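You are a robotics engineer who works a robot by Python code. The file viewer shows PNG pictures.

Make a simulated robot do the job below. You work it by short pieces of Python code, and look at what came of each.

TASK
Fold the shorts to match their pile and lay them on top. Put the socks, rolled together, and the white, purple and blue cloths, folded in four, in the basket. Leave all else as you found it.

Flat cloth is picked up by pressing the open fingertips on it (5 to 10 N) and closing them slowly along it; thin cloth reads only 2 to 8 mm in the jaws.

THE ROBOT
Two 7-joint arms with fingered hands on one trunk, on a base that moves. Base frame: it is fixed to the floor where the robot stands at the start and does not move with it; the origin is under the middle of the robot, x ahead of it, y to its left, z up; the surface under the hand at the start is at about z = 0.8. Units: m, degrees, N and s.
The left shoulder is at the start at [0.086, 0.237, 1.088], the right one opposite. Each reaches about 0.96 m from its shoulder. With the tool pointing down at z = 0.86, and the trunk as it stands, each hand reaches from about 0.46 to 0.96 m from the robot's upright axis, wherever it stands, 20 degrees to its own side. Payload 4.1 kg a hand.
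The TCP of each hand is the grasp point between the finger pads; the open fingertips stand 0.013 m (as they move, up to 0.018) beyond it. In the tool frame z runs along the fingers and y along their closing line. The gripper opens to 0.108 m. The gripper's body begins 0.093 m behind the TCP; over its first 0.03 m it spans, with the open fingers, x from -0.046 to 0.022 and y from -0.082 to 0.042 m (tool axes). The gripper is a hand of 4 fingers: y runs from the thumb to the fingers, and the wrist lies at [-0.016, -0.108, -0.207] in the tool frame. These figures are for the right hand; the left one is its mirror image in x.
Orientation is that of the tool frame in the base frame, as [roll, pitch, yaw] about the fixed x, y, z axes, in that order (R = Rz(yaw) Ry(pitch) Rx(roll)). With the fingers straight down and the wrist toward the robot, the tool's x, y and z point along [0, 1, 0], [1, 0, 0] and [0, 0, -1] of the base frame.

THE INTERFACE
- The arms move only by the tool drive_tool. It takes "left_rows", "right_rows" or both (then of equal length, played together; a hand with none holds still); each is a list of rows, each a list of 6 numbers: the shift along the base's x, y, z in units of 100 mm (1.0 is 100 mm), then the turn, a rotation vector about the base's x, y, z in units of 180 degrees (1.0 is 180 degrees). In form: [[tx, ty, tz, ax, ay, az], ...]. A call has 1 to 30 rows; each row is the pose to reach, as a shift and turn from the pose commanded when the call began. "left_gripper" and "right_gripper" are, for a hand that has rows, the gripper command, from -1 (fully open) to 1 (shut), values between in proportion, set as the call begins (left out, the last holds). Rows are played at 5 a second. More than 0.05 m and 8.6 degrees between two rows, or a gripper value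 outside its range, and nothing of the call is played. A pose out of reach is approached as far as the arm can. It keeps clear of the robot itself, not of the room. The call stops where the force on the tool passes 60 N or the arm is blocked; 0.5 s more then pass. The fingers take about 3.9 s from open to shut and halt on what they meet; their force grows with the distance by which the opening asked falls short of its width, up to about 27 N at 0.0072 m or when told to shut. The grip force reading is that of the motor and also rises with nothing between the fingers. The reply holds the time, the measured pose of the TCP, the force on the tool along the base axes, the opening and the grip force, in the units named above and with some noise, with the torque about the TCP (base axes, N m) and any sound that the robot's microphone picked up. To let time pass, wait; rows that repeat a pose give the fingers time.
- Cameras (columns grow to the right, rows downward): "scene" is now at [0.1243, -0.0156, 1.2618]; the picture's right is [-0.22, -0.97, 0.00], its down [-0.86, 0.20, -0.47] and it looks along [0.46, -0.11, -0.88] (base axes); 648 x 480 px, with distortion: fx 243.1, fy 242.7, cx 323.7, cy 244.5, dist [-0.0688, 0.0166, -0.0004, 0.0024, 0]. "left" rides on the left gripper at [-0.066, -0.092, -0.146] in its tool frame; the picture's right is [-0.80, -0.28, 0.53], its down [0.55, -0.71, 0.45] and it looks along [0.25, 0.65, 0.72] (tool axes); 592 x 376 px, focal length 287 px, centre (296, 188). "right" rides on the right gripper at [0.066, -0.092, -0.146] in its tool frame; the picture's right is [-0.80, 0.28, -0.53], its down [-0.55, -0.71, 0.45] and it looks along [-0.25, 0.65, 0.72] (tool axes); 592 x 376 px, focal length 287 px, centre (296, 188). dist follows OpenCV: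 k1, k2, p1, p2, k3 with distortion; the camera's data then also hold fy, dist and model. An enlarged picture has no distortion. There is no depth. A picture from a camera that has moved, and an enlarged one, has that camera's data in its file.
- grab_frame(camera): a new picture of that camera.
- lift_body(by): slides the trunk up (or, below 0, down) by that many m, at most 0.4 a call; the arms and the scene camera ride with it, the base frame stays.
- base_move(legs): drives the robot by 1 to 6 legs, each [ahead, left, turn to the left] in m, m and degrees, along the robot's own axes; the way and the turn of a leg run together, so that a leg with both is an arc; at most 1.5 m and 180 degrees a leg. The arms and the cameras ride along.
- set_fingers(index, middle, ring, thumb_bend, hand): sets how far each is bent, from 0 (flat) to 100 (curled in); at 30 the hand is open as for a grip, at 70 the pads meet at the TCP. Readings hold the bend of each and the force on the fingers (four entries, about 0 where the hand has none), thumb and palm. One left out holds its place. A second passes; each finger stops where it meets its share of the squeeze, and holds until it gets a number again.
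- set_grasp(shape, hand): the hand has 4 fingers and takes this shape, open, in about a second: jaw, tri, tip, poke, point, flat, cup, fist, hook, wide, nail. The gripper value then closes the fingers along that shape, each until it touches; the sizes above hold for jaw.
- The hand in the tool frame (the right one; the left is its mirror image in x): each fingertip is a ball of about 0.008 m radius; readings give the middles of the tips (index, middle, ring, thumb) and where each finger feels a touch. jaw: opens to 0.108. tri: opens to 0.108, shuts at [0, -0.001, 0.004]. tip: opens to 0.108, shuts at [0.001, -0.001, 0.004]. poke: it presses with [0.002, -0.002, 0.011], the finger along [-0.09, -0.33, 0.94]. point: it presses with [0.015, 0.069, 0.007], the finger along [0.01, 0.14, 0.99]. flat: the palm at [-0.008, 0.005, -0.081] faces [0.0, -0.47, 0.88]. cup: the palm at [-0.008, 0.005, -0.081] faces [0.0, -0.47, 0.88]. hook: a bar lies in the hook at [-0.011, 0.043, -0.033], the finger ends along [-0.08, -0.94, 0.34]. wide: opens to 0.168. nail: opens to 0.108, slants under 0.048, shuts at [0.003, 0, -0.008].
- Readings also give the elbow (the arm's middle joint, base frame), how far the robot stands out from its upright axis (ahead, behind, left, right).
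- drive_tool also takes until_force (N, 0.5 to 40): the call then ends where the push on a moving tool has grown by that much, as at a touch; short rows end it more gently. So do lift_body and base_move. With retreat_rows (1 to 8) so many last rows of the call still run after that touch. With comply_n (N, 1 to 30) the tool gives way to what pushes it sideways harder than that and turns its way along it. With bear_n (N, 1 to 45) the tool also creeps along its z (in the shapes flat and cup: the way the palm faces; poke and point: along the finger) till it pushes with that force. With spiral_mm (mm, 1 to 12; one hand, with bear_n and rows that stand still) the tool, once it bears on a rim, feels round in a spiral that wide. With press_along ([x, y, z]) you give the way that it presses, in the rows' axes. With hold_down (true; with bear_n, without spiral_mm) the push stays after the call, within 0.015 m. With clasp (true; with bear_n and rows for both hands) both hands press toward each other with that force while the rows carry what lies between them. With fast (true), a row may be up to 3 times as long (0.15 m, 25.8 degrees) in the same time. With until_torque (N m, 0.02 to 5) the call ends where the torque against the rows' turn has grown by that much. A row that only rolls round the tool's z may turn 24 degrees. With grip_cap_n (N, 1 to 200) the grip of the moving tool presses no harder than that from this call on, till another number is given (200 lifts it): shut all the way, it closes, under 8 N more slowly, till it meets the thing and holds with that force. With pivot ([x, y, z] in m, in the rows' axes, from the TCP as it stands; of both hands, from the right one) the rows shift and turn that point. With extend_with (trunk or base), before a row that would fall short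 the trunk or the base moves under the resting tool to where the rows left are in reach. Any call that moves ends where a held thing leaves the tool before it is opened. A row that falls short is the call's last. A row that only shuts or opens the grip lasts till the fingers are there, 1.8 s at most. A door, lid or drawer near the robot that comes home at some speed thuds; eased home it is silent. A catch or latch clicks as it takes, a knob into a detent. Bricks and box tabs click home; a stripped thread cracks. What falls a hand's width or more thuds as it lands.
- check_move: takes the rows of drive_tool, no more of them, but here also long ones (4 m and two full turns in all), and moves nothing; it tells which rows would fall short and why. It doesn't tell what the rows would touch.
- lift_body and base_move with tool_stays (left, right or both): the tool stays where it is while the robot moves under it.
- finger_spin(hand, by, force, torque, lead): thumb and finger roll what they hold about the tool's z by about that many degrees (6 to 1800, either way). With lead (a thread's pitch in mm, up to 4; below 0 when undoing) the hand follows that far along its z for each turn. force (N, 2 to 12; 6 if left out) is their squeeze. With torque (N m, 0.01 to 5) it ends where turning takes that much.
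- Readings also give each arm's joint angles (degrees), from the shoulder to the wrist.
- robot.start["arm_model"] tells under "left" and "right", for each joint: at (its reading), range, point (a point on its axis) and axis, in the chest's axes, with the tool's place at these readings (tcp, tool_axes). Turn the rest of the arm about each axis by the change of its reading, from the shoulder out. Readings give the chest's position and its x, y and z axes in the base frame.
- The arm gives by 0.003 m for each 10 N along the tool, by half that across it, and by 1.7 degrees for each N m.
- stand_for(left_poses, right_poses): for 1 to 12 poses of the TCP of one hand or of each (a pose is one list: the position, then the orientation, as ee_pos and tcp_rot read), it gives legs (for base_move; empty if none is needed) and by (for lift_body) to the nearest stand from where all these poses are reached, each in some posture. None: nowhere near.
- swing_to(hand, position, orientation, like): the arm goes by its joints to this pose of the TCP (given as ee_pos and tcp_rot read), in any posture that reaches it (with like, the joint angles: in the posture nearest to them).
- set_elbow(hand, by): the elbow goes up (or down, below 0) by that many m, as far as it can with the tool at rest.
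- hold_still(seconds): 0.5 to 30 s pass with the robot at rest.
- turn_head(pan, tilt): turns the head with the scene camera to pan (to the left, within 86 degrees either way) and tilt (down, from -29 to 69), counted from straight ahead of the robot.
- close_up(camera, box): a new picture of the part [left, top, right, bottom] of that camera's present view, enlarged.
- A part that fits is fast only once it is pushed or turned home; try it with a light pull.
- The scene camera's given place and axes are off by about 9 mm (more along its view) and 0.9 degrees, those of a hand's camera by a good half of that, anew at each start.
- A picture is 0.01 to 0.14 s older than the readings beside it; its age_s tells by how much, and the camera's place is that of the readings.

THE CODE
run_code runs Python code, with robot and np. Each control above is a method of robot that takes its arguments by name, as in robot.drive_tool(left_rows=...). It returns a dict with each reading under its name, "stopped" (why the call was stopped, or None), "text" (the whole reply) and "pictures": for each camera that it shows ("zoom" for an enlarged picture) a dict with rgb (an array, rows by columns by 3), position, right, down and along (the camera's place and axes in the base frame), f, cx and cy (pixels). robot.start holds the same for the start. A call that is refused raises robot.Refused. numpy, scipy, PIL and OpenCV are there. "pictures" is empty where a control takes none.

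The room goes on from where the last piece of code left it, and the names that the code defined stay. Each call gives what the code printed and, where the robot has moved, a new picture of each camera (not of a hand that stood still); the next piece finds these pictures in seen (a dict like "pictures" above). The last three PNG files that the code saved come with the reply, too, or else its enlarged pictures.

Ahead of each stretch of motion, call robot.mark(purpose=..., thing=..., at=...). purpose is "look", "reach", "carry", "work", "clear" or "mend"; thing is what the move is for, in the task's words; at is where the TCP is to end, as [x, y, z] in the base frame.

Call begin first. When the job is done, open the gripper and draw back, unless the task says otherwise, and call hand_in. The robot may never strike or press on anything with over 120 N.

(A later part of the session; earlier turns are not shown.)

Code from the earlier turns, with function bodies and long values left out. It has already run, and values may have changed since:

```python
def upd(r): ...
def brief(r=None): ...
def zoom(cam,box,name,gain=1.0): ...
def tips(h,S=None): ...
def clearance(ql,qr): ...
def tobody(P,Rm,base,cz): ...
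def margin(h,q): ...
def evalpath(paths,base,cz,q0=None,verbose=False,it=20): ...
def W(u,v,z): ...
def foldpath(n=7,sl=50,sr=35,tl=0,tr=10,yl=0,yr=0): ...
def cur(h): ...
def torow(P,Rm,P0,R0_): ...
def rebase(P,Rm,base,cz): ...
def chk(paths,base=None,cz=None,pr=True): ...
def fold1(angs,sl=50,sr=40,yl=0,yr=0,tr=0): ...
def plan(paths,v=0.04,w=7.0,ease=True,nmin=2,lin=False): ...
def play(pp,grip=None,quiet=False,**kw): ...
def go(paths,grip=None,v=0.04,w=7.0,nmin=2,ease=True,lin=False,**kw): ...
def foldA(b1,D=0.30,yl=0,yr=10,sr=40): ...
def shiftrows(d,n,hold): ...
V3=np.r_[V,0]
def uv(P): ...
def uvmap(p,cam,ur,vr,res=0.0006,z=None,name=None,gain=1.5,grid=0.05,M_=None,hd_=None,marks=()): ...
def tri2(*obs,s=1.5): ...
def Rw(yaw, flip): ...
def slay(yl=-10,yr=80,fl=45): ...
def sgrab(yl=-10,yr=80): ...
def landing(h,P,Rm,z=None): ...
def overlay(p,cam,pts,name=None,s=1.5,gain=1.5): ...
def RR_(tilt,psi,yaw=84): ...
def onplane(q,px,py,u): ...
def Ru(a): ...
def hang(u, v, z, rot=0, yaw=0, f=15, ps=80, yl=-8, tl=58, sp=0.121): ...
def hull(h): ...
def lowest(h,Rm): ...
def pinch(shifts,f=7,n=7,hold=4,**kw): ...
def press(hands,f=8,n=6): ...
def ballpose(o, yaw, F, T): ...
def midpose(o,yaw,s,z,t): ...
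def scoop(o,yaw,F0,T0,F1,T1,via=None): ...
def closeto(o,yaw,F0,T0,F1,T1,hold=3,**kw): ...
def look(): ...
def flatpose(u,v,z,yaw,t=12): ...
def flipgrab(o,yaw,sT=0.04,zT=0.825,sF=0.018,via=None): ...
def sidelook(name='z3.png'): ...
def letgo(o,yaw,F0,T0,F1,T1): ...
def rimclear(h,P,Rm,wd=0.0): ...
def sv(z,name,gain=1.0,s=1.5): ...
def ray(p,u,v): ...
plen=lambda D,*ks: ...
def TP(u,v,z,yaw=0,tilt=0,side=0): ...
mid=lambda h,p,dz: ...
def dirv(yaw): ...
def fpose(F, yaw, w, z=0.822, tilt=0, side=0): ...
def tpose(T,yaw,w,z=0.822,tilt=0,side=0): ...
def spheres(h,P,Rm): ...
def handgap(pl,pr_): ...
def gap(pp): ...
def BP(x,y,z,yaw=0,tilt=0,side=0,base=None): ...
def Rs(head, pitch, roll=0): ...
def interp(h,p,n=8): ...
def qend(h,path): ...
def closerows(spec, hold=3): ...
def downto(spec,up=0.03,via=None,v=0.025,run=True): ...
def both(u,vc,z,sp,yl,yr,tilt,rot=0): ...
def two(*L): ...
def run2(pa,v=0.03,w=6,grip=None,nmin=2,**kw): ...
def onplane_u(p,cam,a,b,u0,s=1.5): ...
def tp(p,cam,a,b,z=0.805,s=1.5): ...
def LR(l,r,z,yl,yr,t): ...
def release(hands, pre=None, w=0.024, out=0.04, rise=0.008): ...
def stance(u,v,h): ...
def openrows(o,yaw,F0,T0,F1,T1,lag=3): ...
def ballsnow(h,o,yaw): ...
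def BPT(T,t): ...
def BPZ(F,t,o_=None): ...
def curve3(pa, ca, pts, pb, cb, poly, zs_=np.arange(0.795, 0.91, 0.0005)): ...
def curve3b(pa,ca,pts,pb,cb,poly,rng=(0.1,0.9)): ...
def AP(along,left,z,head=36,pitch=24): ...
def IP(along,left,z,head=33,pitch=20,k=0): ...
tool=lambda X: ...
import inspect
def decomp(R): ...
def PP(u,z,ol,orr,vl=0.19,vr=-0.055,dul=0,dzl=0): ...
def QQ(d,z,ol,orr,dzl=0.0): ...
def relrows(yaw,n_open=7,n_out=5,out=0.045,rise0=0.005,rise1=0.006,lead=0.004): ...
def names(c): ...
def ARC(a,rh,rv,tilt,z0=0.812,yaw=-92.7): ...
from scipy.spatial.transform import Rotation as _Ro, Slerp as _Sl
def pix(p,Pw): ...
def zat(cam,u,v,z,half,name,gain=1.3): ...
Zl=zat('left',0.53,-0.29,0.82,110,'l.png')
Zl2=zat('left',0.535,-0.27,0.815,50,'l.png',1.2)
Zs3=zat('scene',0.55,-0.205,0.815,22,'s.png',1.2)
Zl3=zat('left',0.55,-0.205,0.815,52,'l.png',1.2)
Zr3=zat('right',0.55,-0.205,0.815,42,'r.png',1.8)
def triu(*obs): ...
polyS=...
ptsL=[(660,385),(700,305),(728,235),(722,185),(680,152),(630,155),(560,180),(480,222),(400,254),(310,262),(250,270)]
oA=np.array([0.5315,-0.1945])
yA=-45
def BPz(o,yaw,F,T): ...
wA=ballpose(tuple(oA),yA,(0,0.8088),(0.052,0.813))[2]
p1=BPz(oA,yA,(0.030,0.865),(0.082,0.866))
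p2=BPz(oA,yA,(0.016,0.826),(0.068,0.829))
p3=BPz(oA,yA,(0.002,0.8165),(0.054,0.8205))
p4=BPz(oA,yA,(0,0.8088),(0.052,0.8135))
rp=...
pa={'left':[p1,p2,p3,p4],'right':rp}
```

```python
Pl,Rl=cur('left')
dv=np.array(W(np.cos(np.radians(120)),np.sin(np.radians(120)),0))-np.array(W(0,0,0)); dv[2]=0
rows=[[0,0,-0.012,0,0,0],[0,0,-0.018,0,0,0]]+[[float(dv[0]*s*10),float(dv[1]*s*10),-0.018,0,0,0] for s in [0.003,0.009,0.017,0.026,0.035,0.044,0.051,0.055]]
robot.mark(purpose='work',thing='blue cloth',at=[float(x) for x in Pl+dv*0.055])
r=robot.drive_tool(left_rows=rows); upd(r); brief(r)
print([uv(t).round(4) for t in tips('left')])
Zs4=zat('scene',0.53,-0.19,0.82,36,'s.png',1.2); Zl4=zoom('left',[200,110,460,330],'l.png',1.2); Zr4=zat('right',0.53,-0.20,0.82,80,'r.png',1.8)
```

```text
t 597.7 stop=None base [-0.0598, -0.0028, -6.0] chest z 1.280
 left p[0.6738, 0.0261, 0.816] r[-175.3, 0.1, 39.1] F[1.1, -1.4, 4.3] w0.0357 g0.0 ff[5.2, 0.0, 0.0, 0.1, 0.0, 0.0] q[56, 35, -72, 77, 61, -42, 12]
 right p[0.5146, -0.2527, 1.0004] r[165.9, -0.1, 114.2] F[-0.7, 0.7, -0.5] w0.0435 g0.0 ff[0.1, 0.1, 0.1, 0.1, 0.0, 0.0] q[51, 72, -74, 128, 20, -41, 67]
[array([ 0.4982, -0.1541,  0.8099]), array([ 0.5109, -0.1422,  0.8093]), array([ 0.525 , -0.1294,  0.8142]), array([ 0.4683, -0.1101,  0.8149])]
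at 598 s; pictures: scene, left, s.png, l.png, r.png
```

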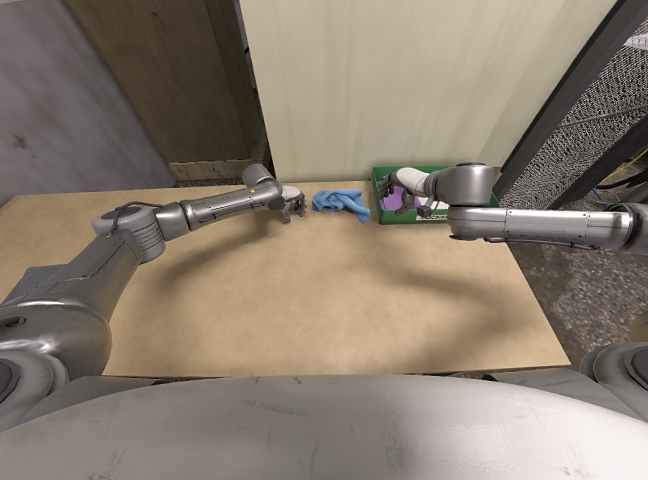

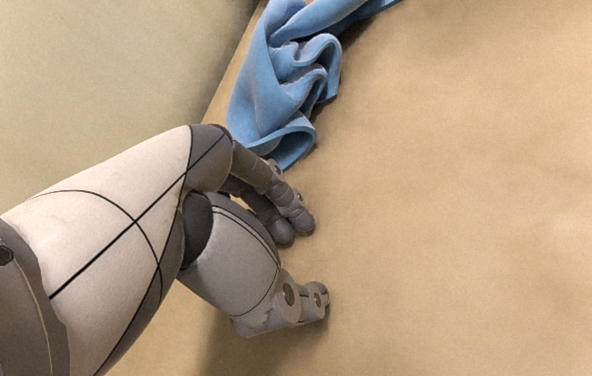

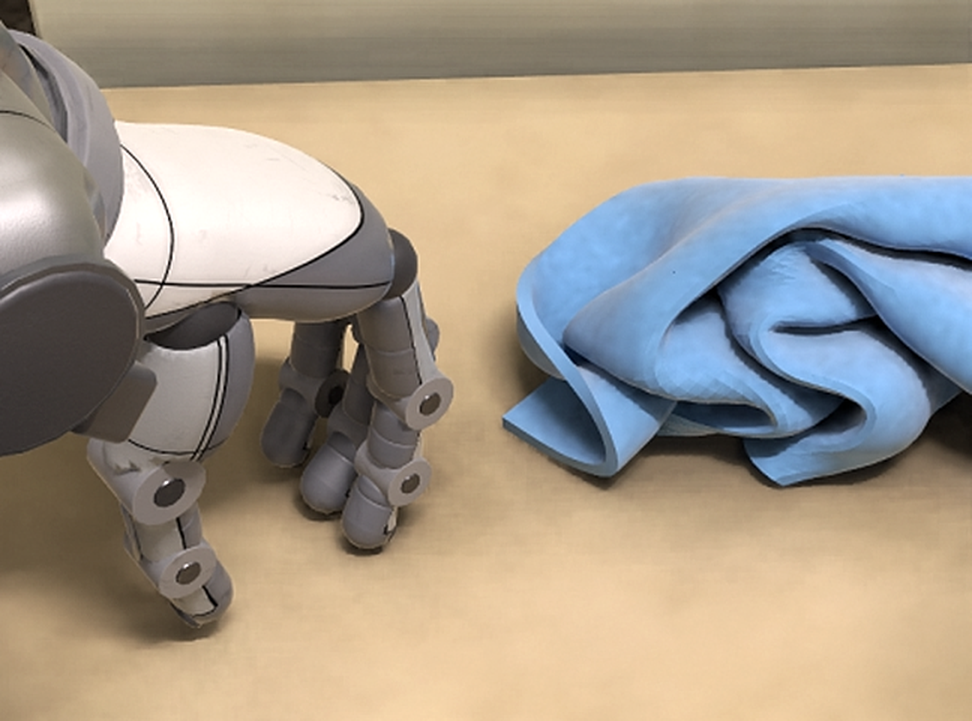

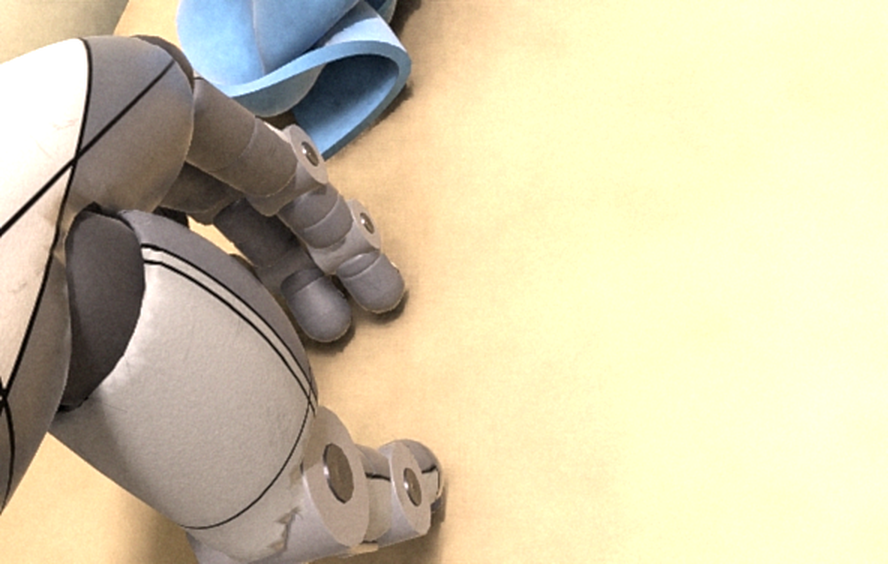

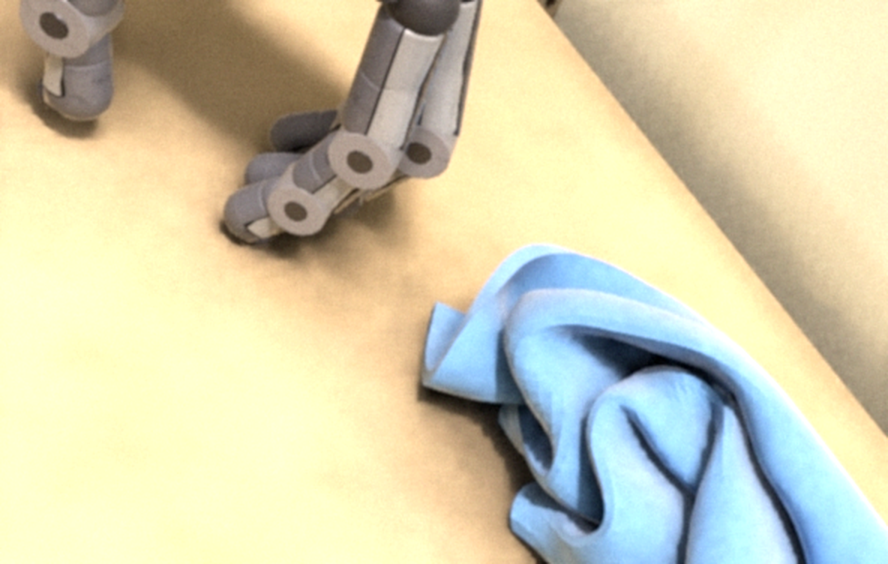

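```python
Zs5=zat('scene',0.50,-0.385,0.82,30,'s.png',1.2); Zl5=zoom('left',[230,0,420,120],'l.png',1.2); Zr5=zoom('right',[190,185,340,320],'r.png',1.8)
```

```text
at 598 s; pictures: s.png, l.png, r.png
```

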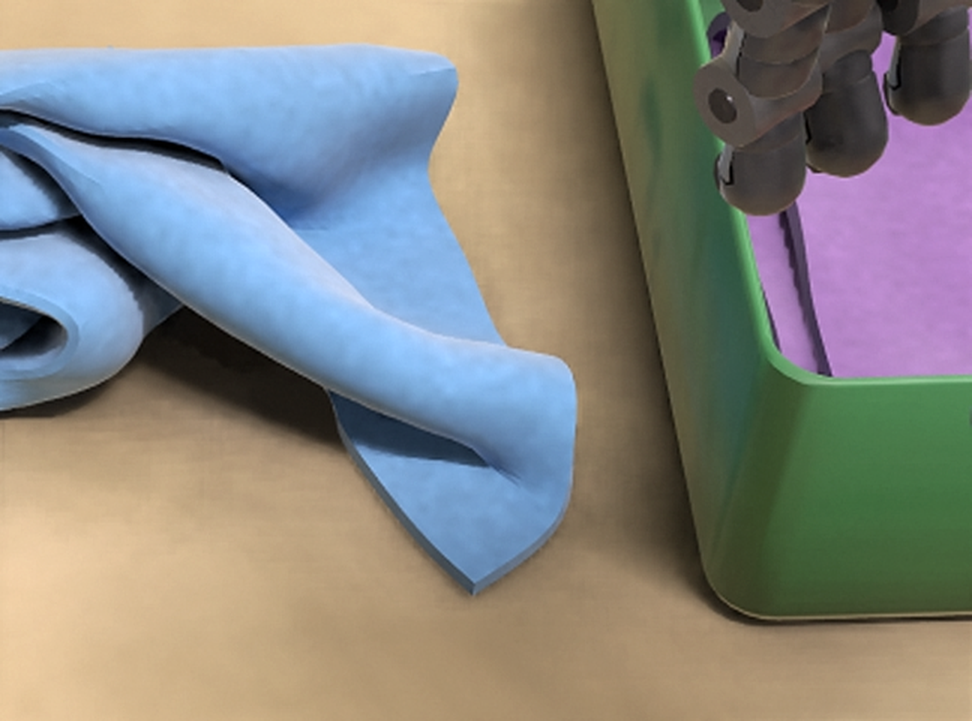

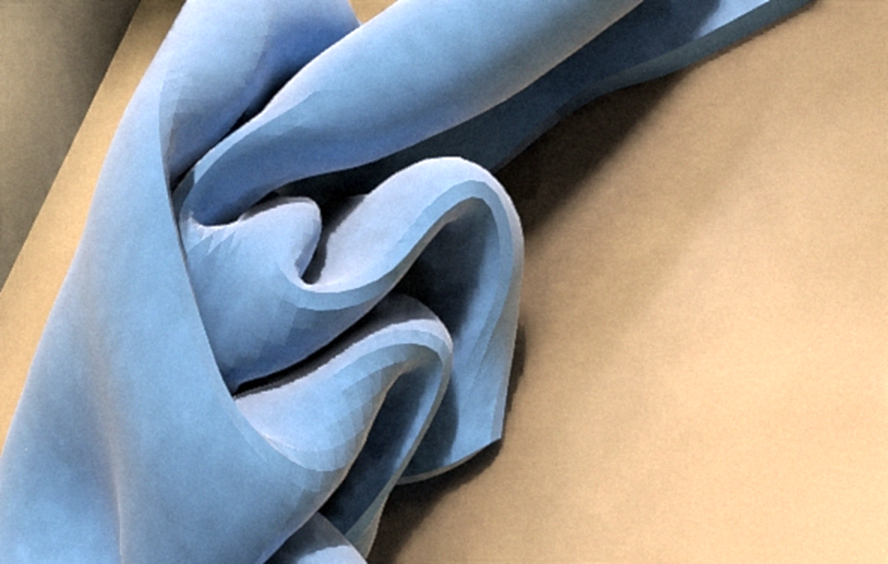

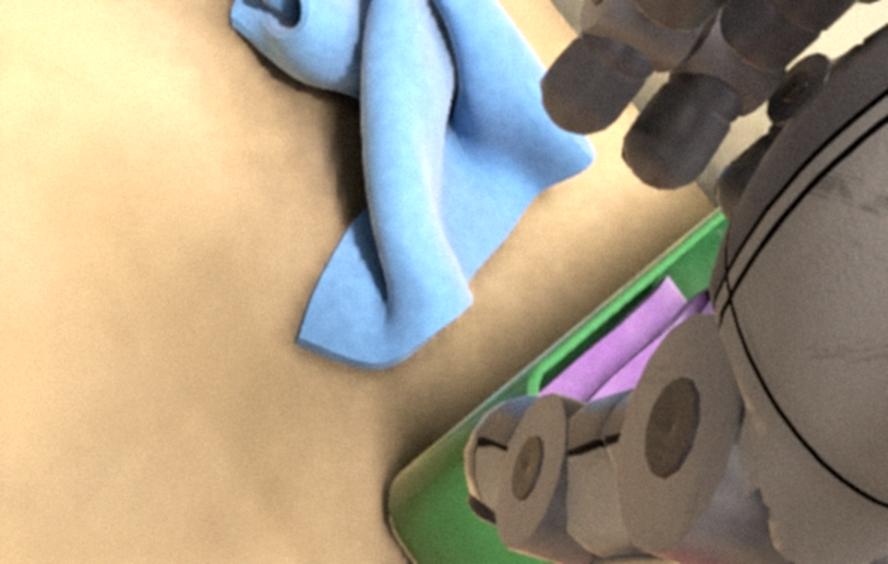

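```python
print('B',triu((Zs5,'scene',474,584),(Zr5,'right',299,338)), tp(Zs5,'scene',474,584,z=0.804),tp(Zr5,'right',299,338,z=0.804),tp(Zl,'left',671,105,z=0.804))
print('BX edge',[tp(Zs5,'scene',a,b,z=0.804) for a,b in [(400,505),(345,425),(332,392)]],[tp(Zr5,'right',a,b,z=0.804) for a,b in [(322,270),(360,212)]])
print('BD edge',[tp(Zs5,'scene',a,b,z=0.804) for a,b in [(520,555),(560,520)]],[tp(Zr5,'right',a,b,z=0.804) for a,b in [(340,357),(385,365)]])
print('ridge end',triu((Zs5,'scene',560,360),(Zr5,'right',471,298)))
print('crease',triu((Zs5,'scene',505,470),(Zr5,'right',388,310)))
print('rim corner',triu((Zs5,'scene',778,368),(Zr5,'right',533,385)),'foot',tp(Zs5,'scene',700,560,z=0.8),tp(Zs5,'scene',640,270,z=0.8),tp(Zr5,'right',395,480,z=0.8))
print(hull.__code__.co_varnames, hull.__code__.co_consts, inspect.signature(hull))
```

```text
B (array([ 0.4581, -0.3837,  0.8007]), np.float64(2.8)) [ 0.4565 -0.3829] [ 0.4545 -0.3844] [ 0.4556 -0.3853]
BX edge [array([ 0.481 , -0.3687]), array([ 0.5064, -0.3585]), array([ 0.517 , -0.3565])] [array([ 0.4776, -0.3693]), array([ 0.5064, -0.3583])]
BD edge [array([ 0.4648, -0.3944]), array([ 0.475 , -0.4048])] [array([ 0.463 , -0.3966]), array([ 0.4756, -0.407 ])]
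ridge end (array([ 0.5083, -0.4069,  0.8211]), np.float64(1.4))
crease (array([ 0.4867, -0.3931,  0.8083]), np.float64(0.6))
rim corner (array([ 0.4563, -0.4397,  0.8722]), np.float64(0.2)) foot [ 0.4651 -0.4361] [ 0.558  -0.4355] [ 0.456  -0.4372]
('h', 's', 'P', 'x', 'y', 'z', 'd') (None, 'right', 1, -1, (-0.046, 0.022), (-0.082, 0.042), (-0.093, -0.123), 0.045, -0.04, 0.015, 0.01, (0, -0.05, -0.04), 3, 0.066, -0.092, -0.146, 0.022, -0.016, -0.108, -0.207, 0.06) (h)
at 598 s; pictures: none, as the robot has not moved
```

```python
def sidepose(o,yaw,F,T,side):
    Pq,Rq,wq=ballpose(tuple(o),yaw,F,T)
    ax=np.array(W(np.cos(np.radians(yaw)),np.sin(np.radians(yaw)),0))-np.array(W(0,0,0)); ax[2]=0
    dd=np.array([np.cos(np.radians(yaw)),np.sin(np.radians(yaw))])
    cq=np.array(o)-dd*(F[0]+T[0])/2; c3=np.array(W(cq[0],cq[1],(F[1]+T[1])/2))
    Rs_=_Ro.from_rotvec(ax*np.radians(side)).as_matrix()
    return (c3+Rs_@(Pq-c3),Rs_@Rq,wq)
yB=-27; oB=np.array([0.4595,-0.3775])
Pq,Rq,wB=sidepose(oB,yB,(-0.032,0.8120),(0.020,0.8082),-12)
print(uv(Pq),wB,decomp(Rq))
def tipsat(h,Pq,Rq,w):
    s=1 if h=='right' else -1
    L=[(0.009*s,0.008+w/2,0.004),(-0.01*s,0.008+w/2,0.004),(-0.028*s,0.008+w/2,0),((0.001-0.008*w/0.108)*s,-0.009-w/2,0.003)]
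    return [uv(Pq+Rq@np.array(x)).round(4) for x in L]
print(tipsat('right',Pq,Rq,wB))
for pt in [(-0.036,0.008+wB/2+0.035,-0.022),(-0.051,0.045,-0.06),(-0.051,0.045,-0.085),(-0.04,0.06,-0.05)]:
    print(pt,uv(Pq+Rq@np.array(pt)))
up=np.array([0,0,1.0])
pa={'right':[TP(0.42,-0.385,0.93,2,9,-6),(Pq+up*0.05+V3*0.006,Rq),(Pq+up*0.018+V3*0.001,Rq),(Pq,Rq)],
    'left':[TP(0.485,-0.128,0.86,-46,-2,0),TP(0.485,-0.118,0.905,-48,2,0),TP(0.486,-0.115,0.922,-50,4,0),TP(0.486,-0.115,0.925,-50,4,0)]}
pp=plan(pa,v=0.022,w=6); print(chk(pa,pr=False),gap(pp),len(pp['right']))
```

```text
[ 0.465  -0.3794  0.8136] 0.03663866127932324 (array([-27. ,   4.2, -12. ]), np.float64(5.767765277729083e-10))
[array([ 0.4924, -0.384 ,  0.8097]), array([ 0.484 , -0.4006,  0.8137]), array([ 0.4761, -0.4154,  0.8213]), array([ 0.4396, -0.3696,  0.8091])]
(-0.036, np.float64(0.06131933063966162), -0.022) [ 0.5045 -0.433   0.8469]
(-0.051, 0.045, -0.06) [ 0.4844 -0.4306  0.886 ]
(-0.051, 0.045, -0.085) [ 0.4851 -0.4251  0.9103]
(-0.04, 0.06, -0.05) [ 0.5024 -0.4298  0.875 ]
every row is in reach 0.092 14
at 598 s; pictures: scene
```

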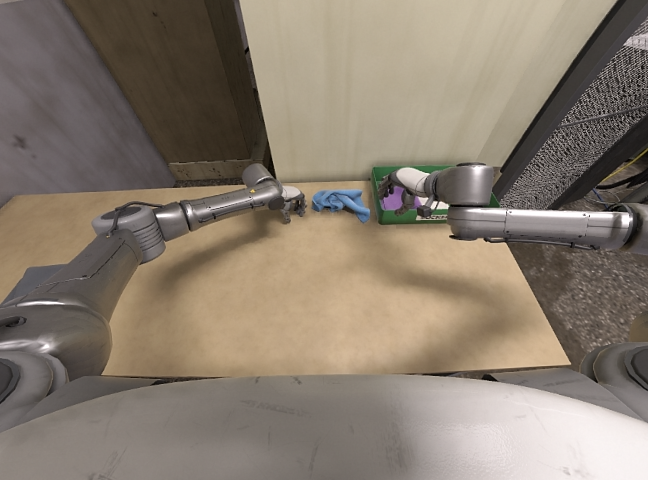

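```python
oB=np.array([0.459,-0.376])
Pq,Rq,wB=sidepose(oB,yB,(-0.032,0.8120),(0.020,0.8082),-13)
pa['right']=[TP(0.42,-0.383,0.93,2,9,-6),(Pq+up*0.05+V3*0.006,Rq),(Pq+up*0.018+V3*0.001,Rq),(Pq,Rq)]
robot.mark(purpose='reach',thing='blue cloth',at=[float(x) for x in Pq])
r=run2(pa,v=0.02,w=5.5,grip={'right':wB})
print([uv(t).round(4) for t in tips('right')])
Zs6=zat('scene',0.50,-0.385,0.83,40,'s.png',1.2); Zl6=zat('left',0.49,-0.38,0.83,80,'l.png',1.2); Zr6=zoom('right',[170,130,420,350],'r.png',1.8)
```

```text
every row is in reach gap 0.089 (np.float64(0.0), np.float64(0.072), 18)
t 601.7 stop=None base [-0.0598, -0.0028, -6.0] chest z 1.280
 left p[0.6739, 0.0441, 0.9222] r[176.5, -0.1, 34.4] F[1.2, 1.1, -2.6] w0.0384 g0.0 ff[0.1, 0.0, 0.0, 0.0, 0.1, 0.1] q[58, 46, -66, 92, 66, -42, 9]
 right p[0.628, -0.2158, 0.8176] r[175.3, 12.8, 57.2] F[1.0, -2.1, 12.2] w0.0377 g0.0 ff[0.1, 0.0, 0.1, 0.0, 0.0, 0.0] q[55, 26, -79, 79, 21, -88, 96]
[array([ 0.4919, -0.3803,  0.8134]), array([ 0.4843, -0.3972,  0.8185]), array([ 0.4776, -0.4117,  0.8256]), array([ 0.4398, -0.3669,  0.8132])]
at 602 s; pictures: scene, right, left, s.png, l.png, r.png
```

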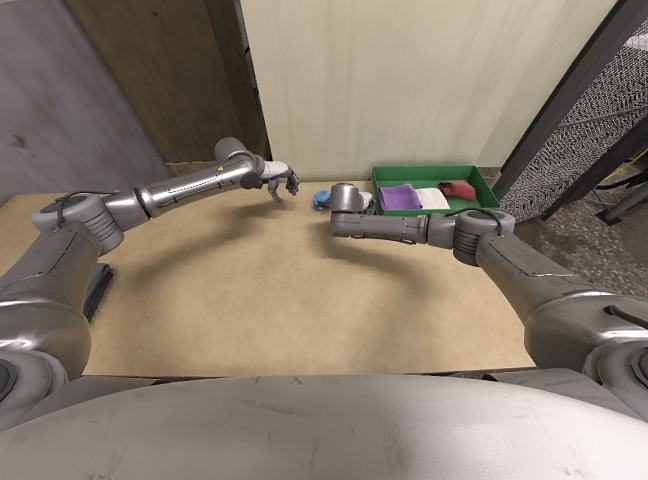

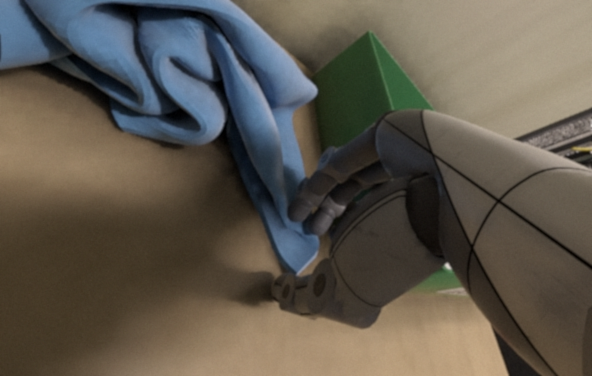

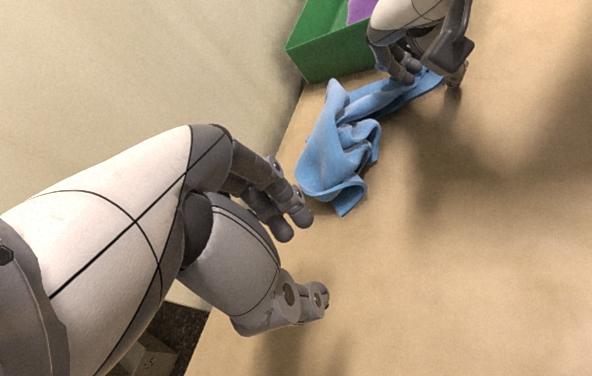

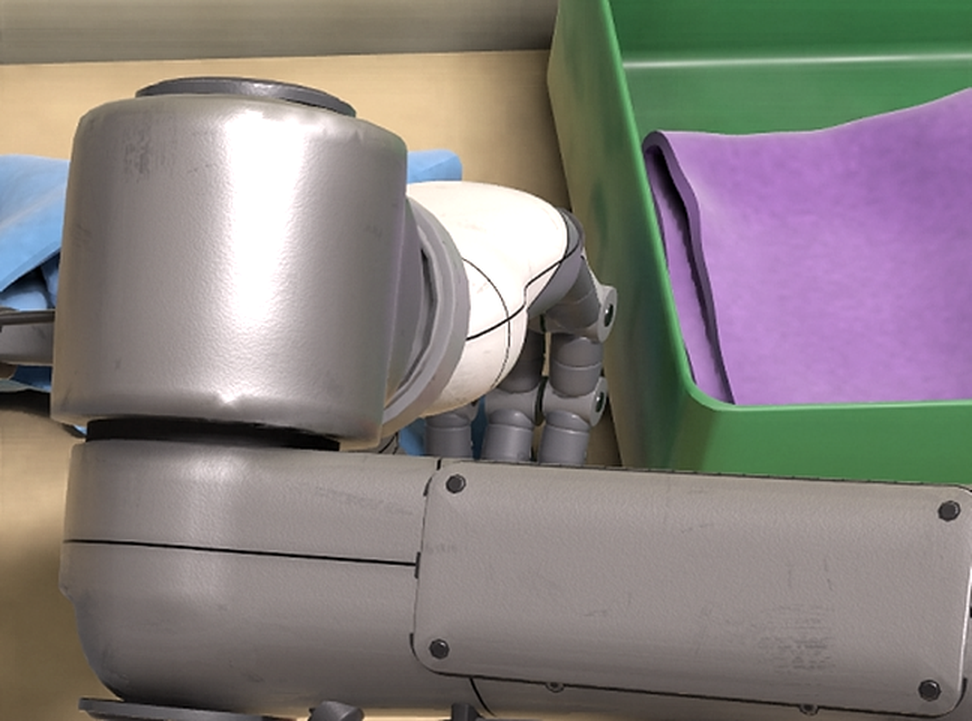

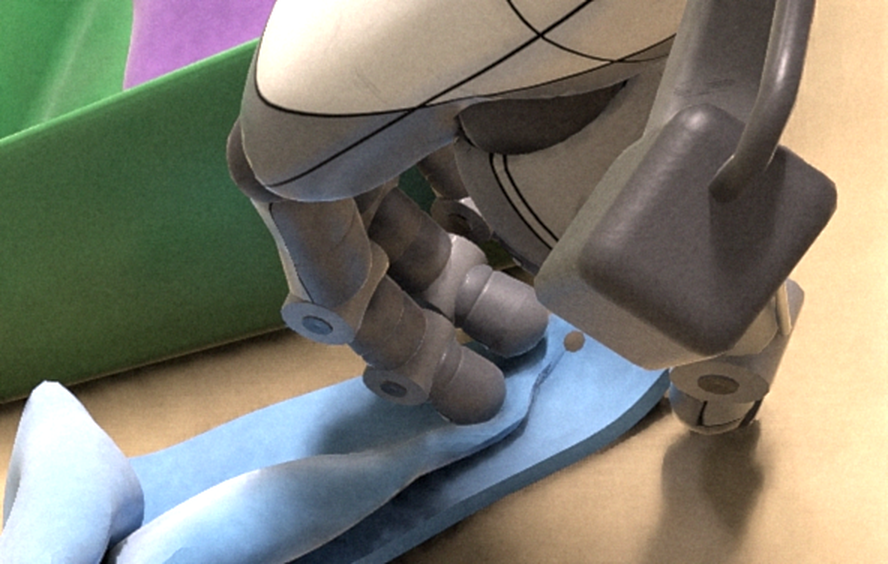

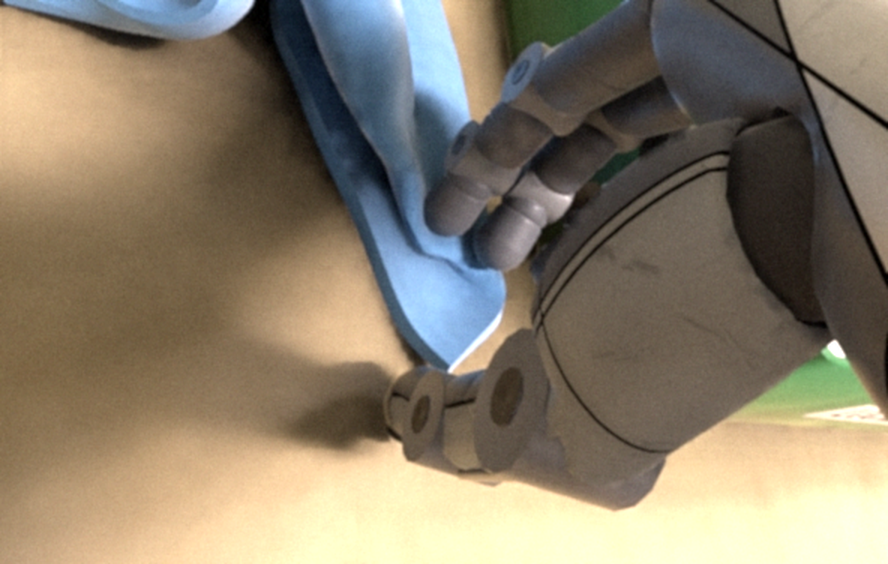

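```python
def closeside(o,yaw,F0,T0,F1,T1,side,side1=None,hold=4,pre=0):
    w0=ballpose(tuple(o),yaw,F0,T0)[2]
    n=max(2,int(round(w0/0.0056)))
    side1=side if side1 is None else side1
    rows=[]
    for k in range(-pre,n+hold+1):
        f=float(np.clip((k-0.5)/n,0,1))
        F=np.array(F0)+(np.array(F1)-np.array(F0))*f; T_=np.array(T0)+(np.array(T1)-np.array(T0))*f
        a=sidepose(o,yaw,tuple(F),tuple(T_),side+(side1-side)*f); rows.append((a[0],a[1]))
    return rows
rows=closeside(oB,yB,(-0.032,0.8155),(0.020,0.8085),(-0.022,0.8135),(-0.007,0.8092),-13,-9,hold=3)
play({'right':rows},grip={'right':0})
print([uv(t).round(4) for t in tips('right')])
Zl6=zat('left',0.48,-0.38,0.83,70,'l.png',1.2); Zr6=zoom('right',[170,130,420,350],'r.png',1.8)
```

```text
t 604.4 stop=None base [-0.0598, -0.0028, -6.0] chest z 1.281
 left p[0.6739, 0.0445, 0.9224] r[176.5, -0.1, 34.4] F[0.9, 0.7, -2.4] w0.0384 g0.0 ff[0.0, 0.0, 0.0, 0.0, 0.0, 0.1] q[58, 46, -66, 92, 66, -42, 9]
 right p[0.6321, -0.2207, 0.8157] r[164.7, 9.2, 57.4] F[-3.6, 2.2, 14.4] w0.0007 g14.4 ff[0.1, 0.0, 0.0, 0.0, 12.7, 0.0] q[53, 27, -83, 81, 8, -86, 104]
[array([ 0.4983, -0.3855,  0.8172]), array([ 0.4684, -0.3915,  0.8128]), array([ 0.4585, -0.4048,  0.8198]), array([ 0.4675, -0.378 ,  0.811 ])]
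at 604 s; pictures: scene, right, l.png, r.png
```

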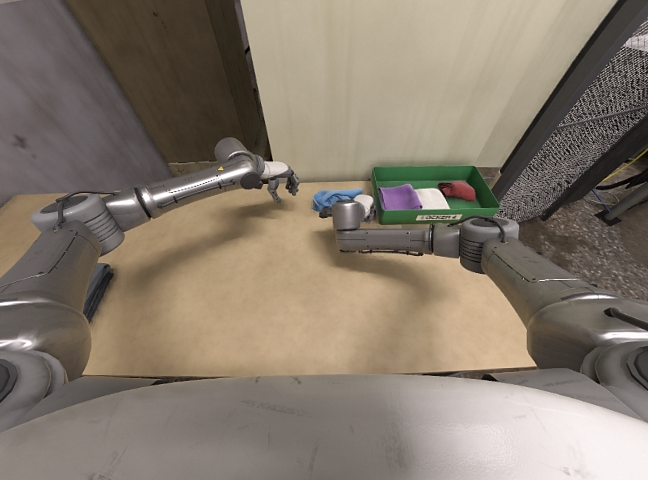

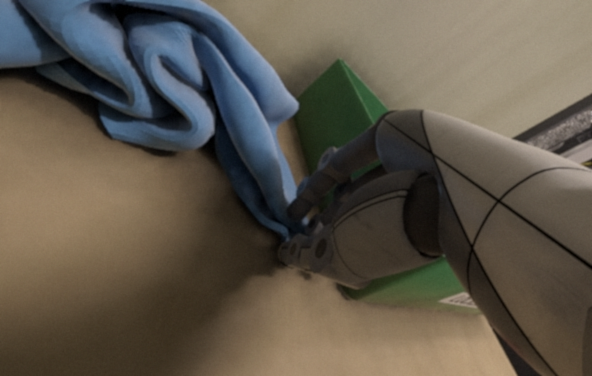

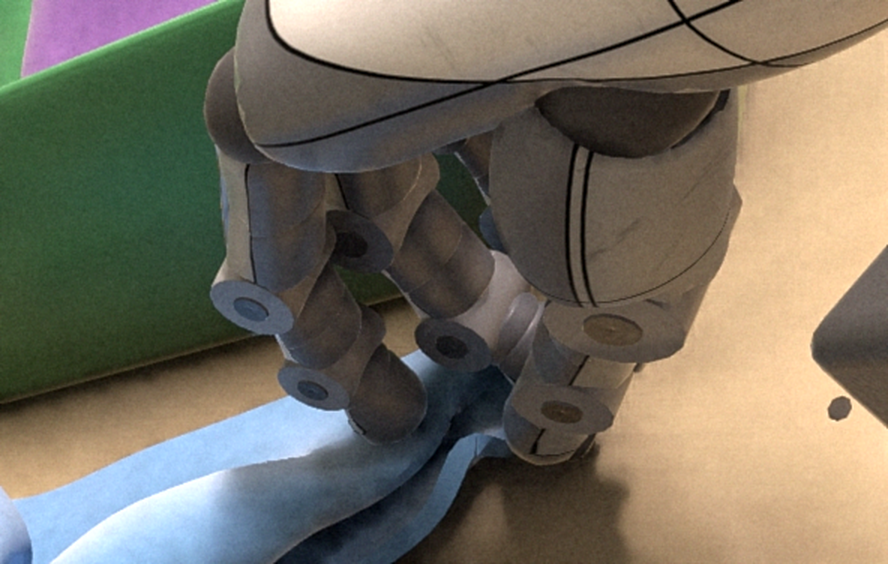

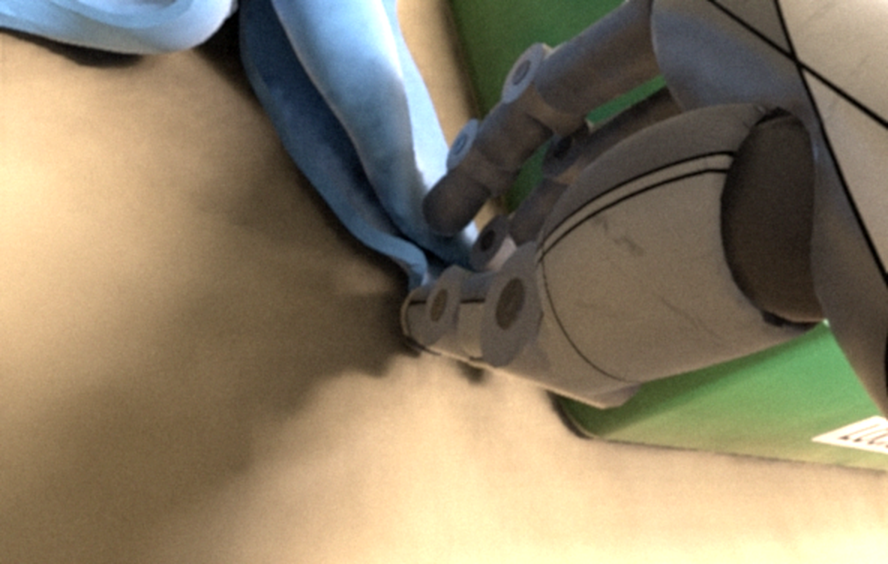

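```python
dB=np.array(W(np.cos(np.radians(yB)),np.sin(np.radians(yB)),0))-np.array(W(0,0,0)); dB[2]=0
rows=[]
for zup,fw in [(0.004,0),(0.009,0.001),(0.014,0.002),(0.017,0.003),(0.018,0.003),(0.018,0.003),(0.018,0.003),(0.018,0.003)]:
    s_=(up*zup+dB*fw+V3*fw)*10; rows.append([float(s_[0]),float(s_[1]),float(s_[2]),0,0,0])
r=robot.drive_tool(right_rows=rows,right_gripper=1); upd(r); brief(r)
print([uv(t).round(4) for t in tips('right')])
Zl6=zat('left',0.48,-0.38,0.83,70,'l.png',1.2); Zr6=zoom('right',[170,130,420,350],'r.png',1.8)
```

```text
t 607.2 stop=None base [-0.0598, -0.0028, -6.0] chest z 1.281
 left p[0.6746, 0.0439, 0.9219] r[176.5, -0.1, 34.4] F[0.6, 1.5, -1.9] w0.0384 g0.0 ff[0.1, 0.0, 0.1, 0.0, 0.0, 0.0] q[58, 46, -66, 92, 66, -42, 9]
 right p[0.6352, -0.222, 0.8286] r[164.7, 9.3, 57.4] F[1.7, 0.4, 1.5] w0.0000 g0.0 ff[0.0, 0.0, 0.0, 0.1, 0.0, 0.0] q[53, 28, -82, 83, 9, -88, 103]
[array([ 0.4843, -0.3778,  0.8246]), array([ 0.4701, -0.392 ,  0.8254]), array([ 0.4617, -0.4058,  0.8327]), array([ 0.4683, -0.3791,  0.8237])]
at 608 s; pictures: scene, right, l.png, r.png
```

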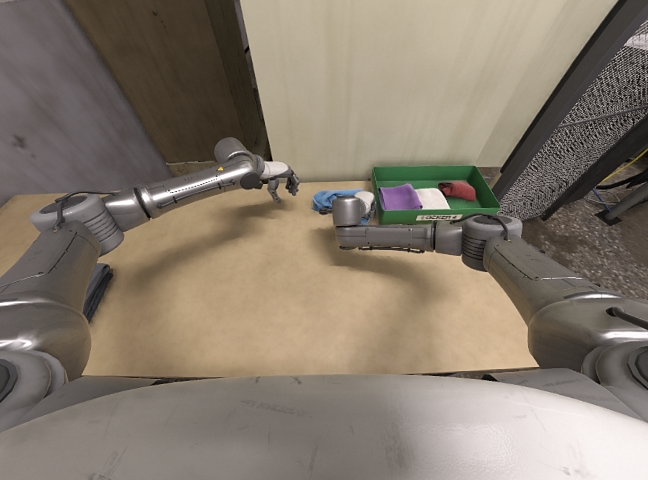

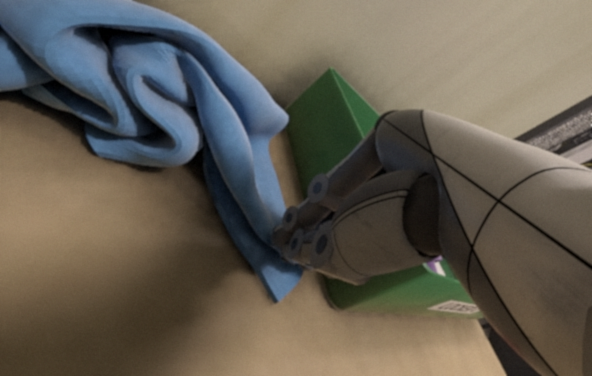

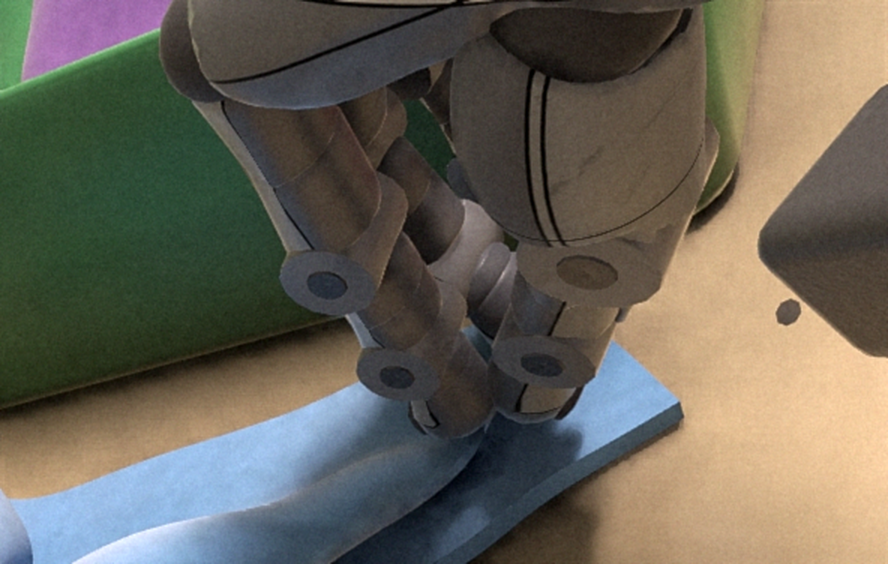

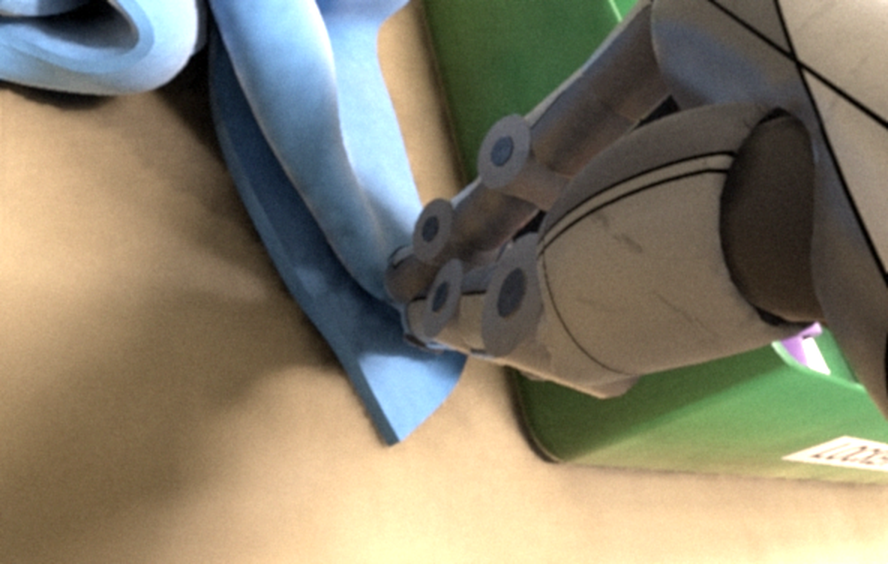

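```python
print('tip',triu((Zl6,'left',681,402),(Zr6,'right',397,440)),tp(Zl6,'left',681,402,z=0.804),tp(Zr6,'right',397,438,z=0.804))
print('BX',[tp(Zl6,'left',a,b,z=0.804) for a,b in [(600,447),(500,520),(440,560)]],[tp(Zr6,'right',a,b,z=0.804) for a,b in [(360,375),(320,310),(260,220)]])
print('BD',[tp(Zl6,'left',a,b,z=0.804) for a,b in [(612,343)]],[tp(Zr6,'right',a,b,z=0.804) for a,b in [(440,400),(463,362)]])
print('nose',[tp(Zl6,'left',a,b,z=0.812) for a,b in [(485,432),(450,480),(390,525)]],[tp(Zr6,'right',a,b,z=0.812) for a,b in [(385,300),(345,265),(300,195)]])
```

```text
tip (array([ 0.4401, -0.3616,  0.8219]), np.float64(2.7)) [ 0.446  -0.3832] [ 0.4464 -0.379 ]
BX [array([ 0.459 , -0.3756]), array([ 0.475 , -0.3613]), array([ 0.485 , -0.3535])] [array([ 0.4611, -0.3696]), array([ 0.4765, -0.359 ]), array([ 0.498 , -0.3426])]
BD [array([ 0.4603, -0.4039])] [array([ 0.4573, -0.3975]), array([ 0.4696, -0.4108])]
nose [array([ 0.4782, -0.3773]), array([ 0.483 , -0.3661]), array([ 0.4929, -0.357 ])] [array([ 0.4785, -0.3742]), array([ 0.4858, -0.3618]), array([ 0.503 , -0.3494])]
at 608 s; pictures: none, as the robot has not moved
```

```python
Pn,Rn=TP(0.4635,-0.381,0.8160,-20,4,-3)
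print(tipsat('right',Pn,Rn,0.0))
robot.mark(purpose='mend',thing='blue cloth',at=[float(x) for x in TP(0.31,-0.37,0.815)[0]])
r=run2({'right':[TP(0.4655,-0.381,0.826,-23,9,-6),(Pn,Rn)]},v=0.012,w=4)
print([uv(t).round(4) for t in tips('right')])
dv=np.array(W(-1,0.08,0))-np.array(W(0,0,0)); dv[2]=0; dv/=np.linalg.norm(dv)
ss=[0,0,0.003,0.009,0.018,0.029,0.041,0.053,0.064,0.073,0.079,0.081]
rows=[[float(dv[0]*s*10),float(dv[1]*s*10),0,0,0,0] for s in ss]
r=robot.drive_tool(right_rows=rows,bear_n=5); upd(r); brief(r)
print([uv(t).round(4) for t in tips('right')])
Zl7=zat('left',0.50,-0.33,0.82,130,'l.png',1.2); Zr7=zoom('right',[100,20,450,350],'r.png',1.8)
```

```text
[array([ 0.4743, -0.3755,  0.8121]), array([ 0.4678, -0.3934,  0.8131]), array([ 0.4614, -0.41  ,  0.818 ]), array([ 0.4555, -0.3772,  0.8123])]
every row is in reach gap 0.117 (np.float64(0.0), 9, 28)
t 609.8 stop=None base [-0.0598, -0.0028, -6.0] chest z 1.280
 left p[0.6742, 0.044, 0.922] r[176.5, -0.1, 34.4] F[0.2, 1.2, -1.8] w0.0384 g0.1 ff[0.0, 0.0, 0.0, 0.1, 0.0, 0.0] q[58, 46, -66, 92, 66, -42, 9]
 right p[0.6256, -0.2203, 0.818] r[175.9, 3.1, 64.3] F[1.0, 0.1, 5.4] w0.0000 g26.7 ff[0.0, 0.0, 0.0, 0.1, 0.1, 0.0] q[52, 33, -78, 88, 18, -77, 98]
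[array([ 0.4717, -0.3731,  0.813 ]), array([ 0.4517, -0.388 ,  0.8183]), array([ 0.4539, -0.4068,  0.8204]), array([ 0.4653, -0.3789,  0.8157])]
t 612.8 stop=None base [-0.0598, -0.0028, -6.0] chest z 1.280
 left p[0.6744, 0.0441, 0.9222] r[176.5, -0.1, 34.4] F[0.1, 1.4, -1.6] w0.0384 g0.0 ff[0.0, 0.0, 0.1, 0.1, 0.1, 0.1] q[58, 46, -66, 92, 66, -42, 9]
 right p[0.547, -0.2062, 0.8176] r[175.7, 3.0, 64.2] F[3.5, -0.2, 7.5] w0.0000 g26.9 ff[0.1, 0.0, 0.0, 0.0, 0.0, 0.0] q[46, 36, -78, 102, 12, -87, 102]
[array([ 0.3921, -0.367 ,  0.8126]), array([ 0.3721, -0.3819,  0.8178]), array([ 0.3742, -0.4007,  0.8199]), array([ 0.3856, -0.3728,  0.8153])]
at 614 s; pictures: scene, right, l.png, r.png
```

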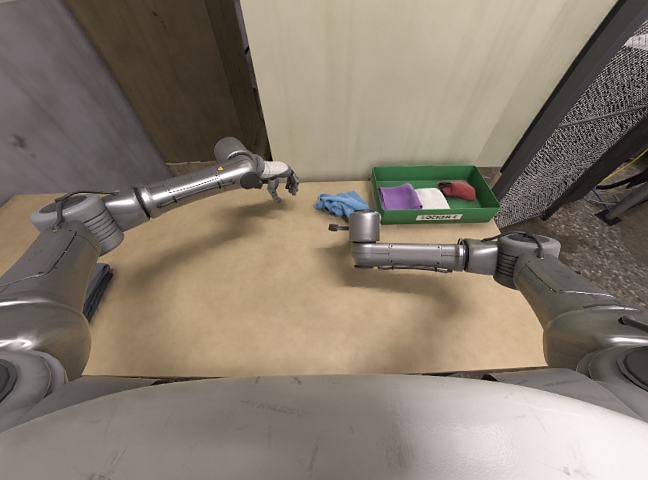

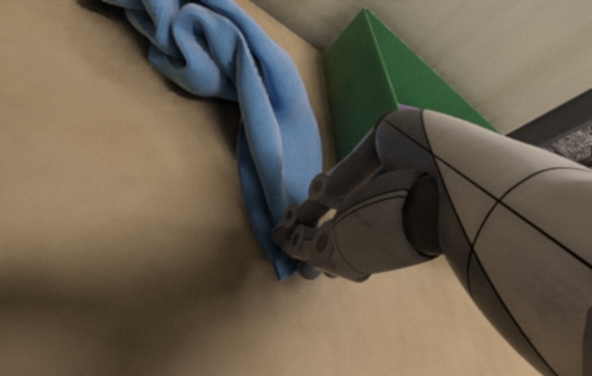

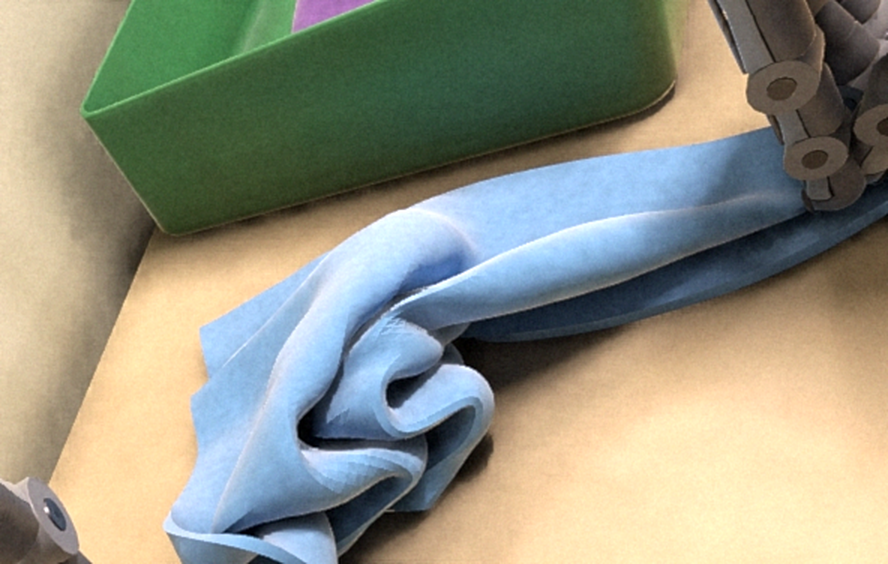

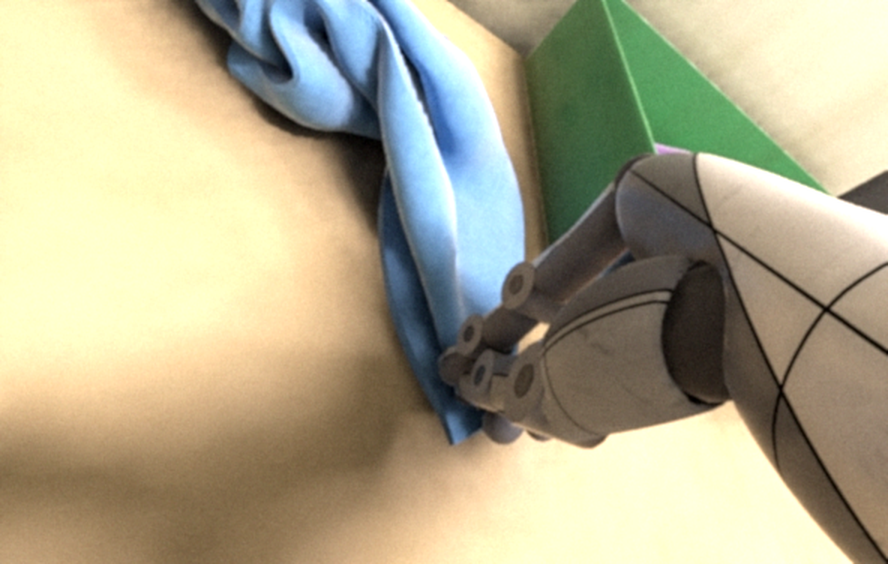

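```python
dv=np.array(W(-1,-0.05,0))-np.array(W(0,0,0)); dv[2]=0; dv/=np.linalg.norm(dv)
ss=[0.003,0.009,0.018,0.029,0.041,0.053,0.065,0.077,0.087,0.095,0.099,0.10]
rows=[[float(dv[0]*s*10),float(dv[1]*s*10),0,0,0,0] for s in ss]
print(robot.check_move(right_rows=rows)['text'][:200])
robot.mark(purpose='work',thing='blue cloth',at=[float(x) for x in cur('right')[0]+dv*0.1])
r=robot.drive_tool(right_rows=rows,bear_n=5); upd(r); brief(r)
print([uv(t).round(4) for t in tips('right')])
Zl7=zat('left',0.48,-0.30,0.82,150,'l.png',1.2); Zr7=zoom('right',[100,0,450,330],'r.png',1.8); Zs7=zat('scene',0.47,-0.30,0.82,55,'s.png',1.2)
```

```text
every row is in reach
right fingertips at the last pose, as now bent (base frame): [[0.455, -0.193, 0.81], [0.433, -0.207, 0.816], [0.434, -0.225, 0.816], [0.448, -0.199, 0.813]]
t 618.5 stop=None base [-0.0598, -0.0028, -6.0] chest z 1.280
 left p[0.6744, 0.0441, 0.9222] r[176.5, -0.1, 34.4] F[0.5, 1.5, -1.6] w0.0384 g0.1 ff[0.0, 0.1, 0.1, 0.0, 0.1, 0.0] q[58, 46, -66, 92, 66, -42, 9]
 right p[0.4468, -0.2012, 0.8175] r[175.7, 3.0, 64.2] F[2.3, 0.1, 7.9] w0.0000 g26.9 ff[0.1, 0.0, 0.0, 0.0, 0.1, 0.1] q[37, 39, -80, 117, 3, -97, 105]
[array([ 0.2919, -0.3722,  0.8125]), array([ 0.2719, -0.3871,  0.8177]), array([ 0.274 , -0.4058,  0.8198]), array([ 0.2855, -0.378 ,  0.8152])]
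at 620 s; pictures: scene, right, l.png, r.png, s.png
```

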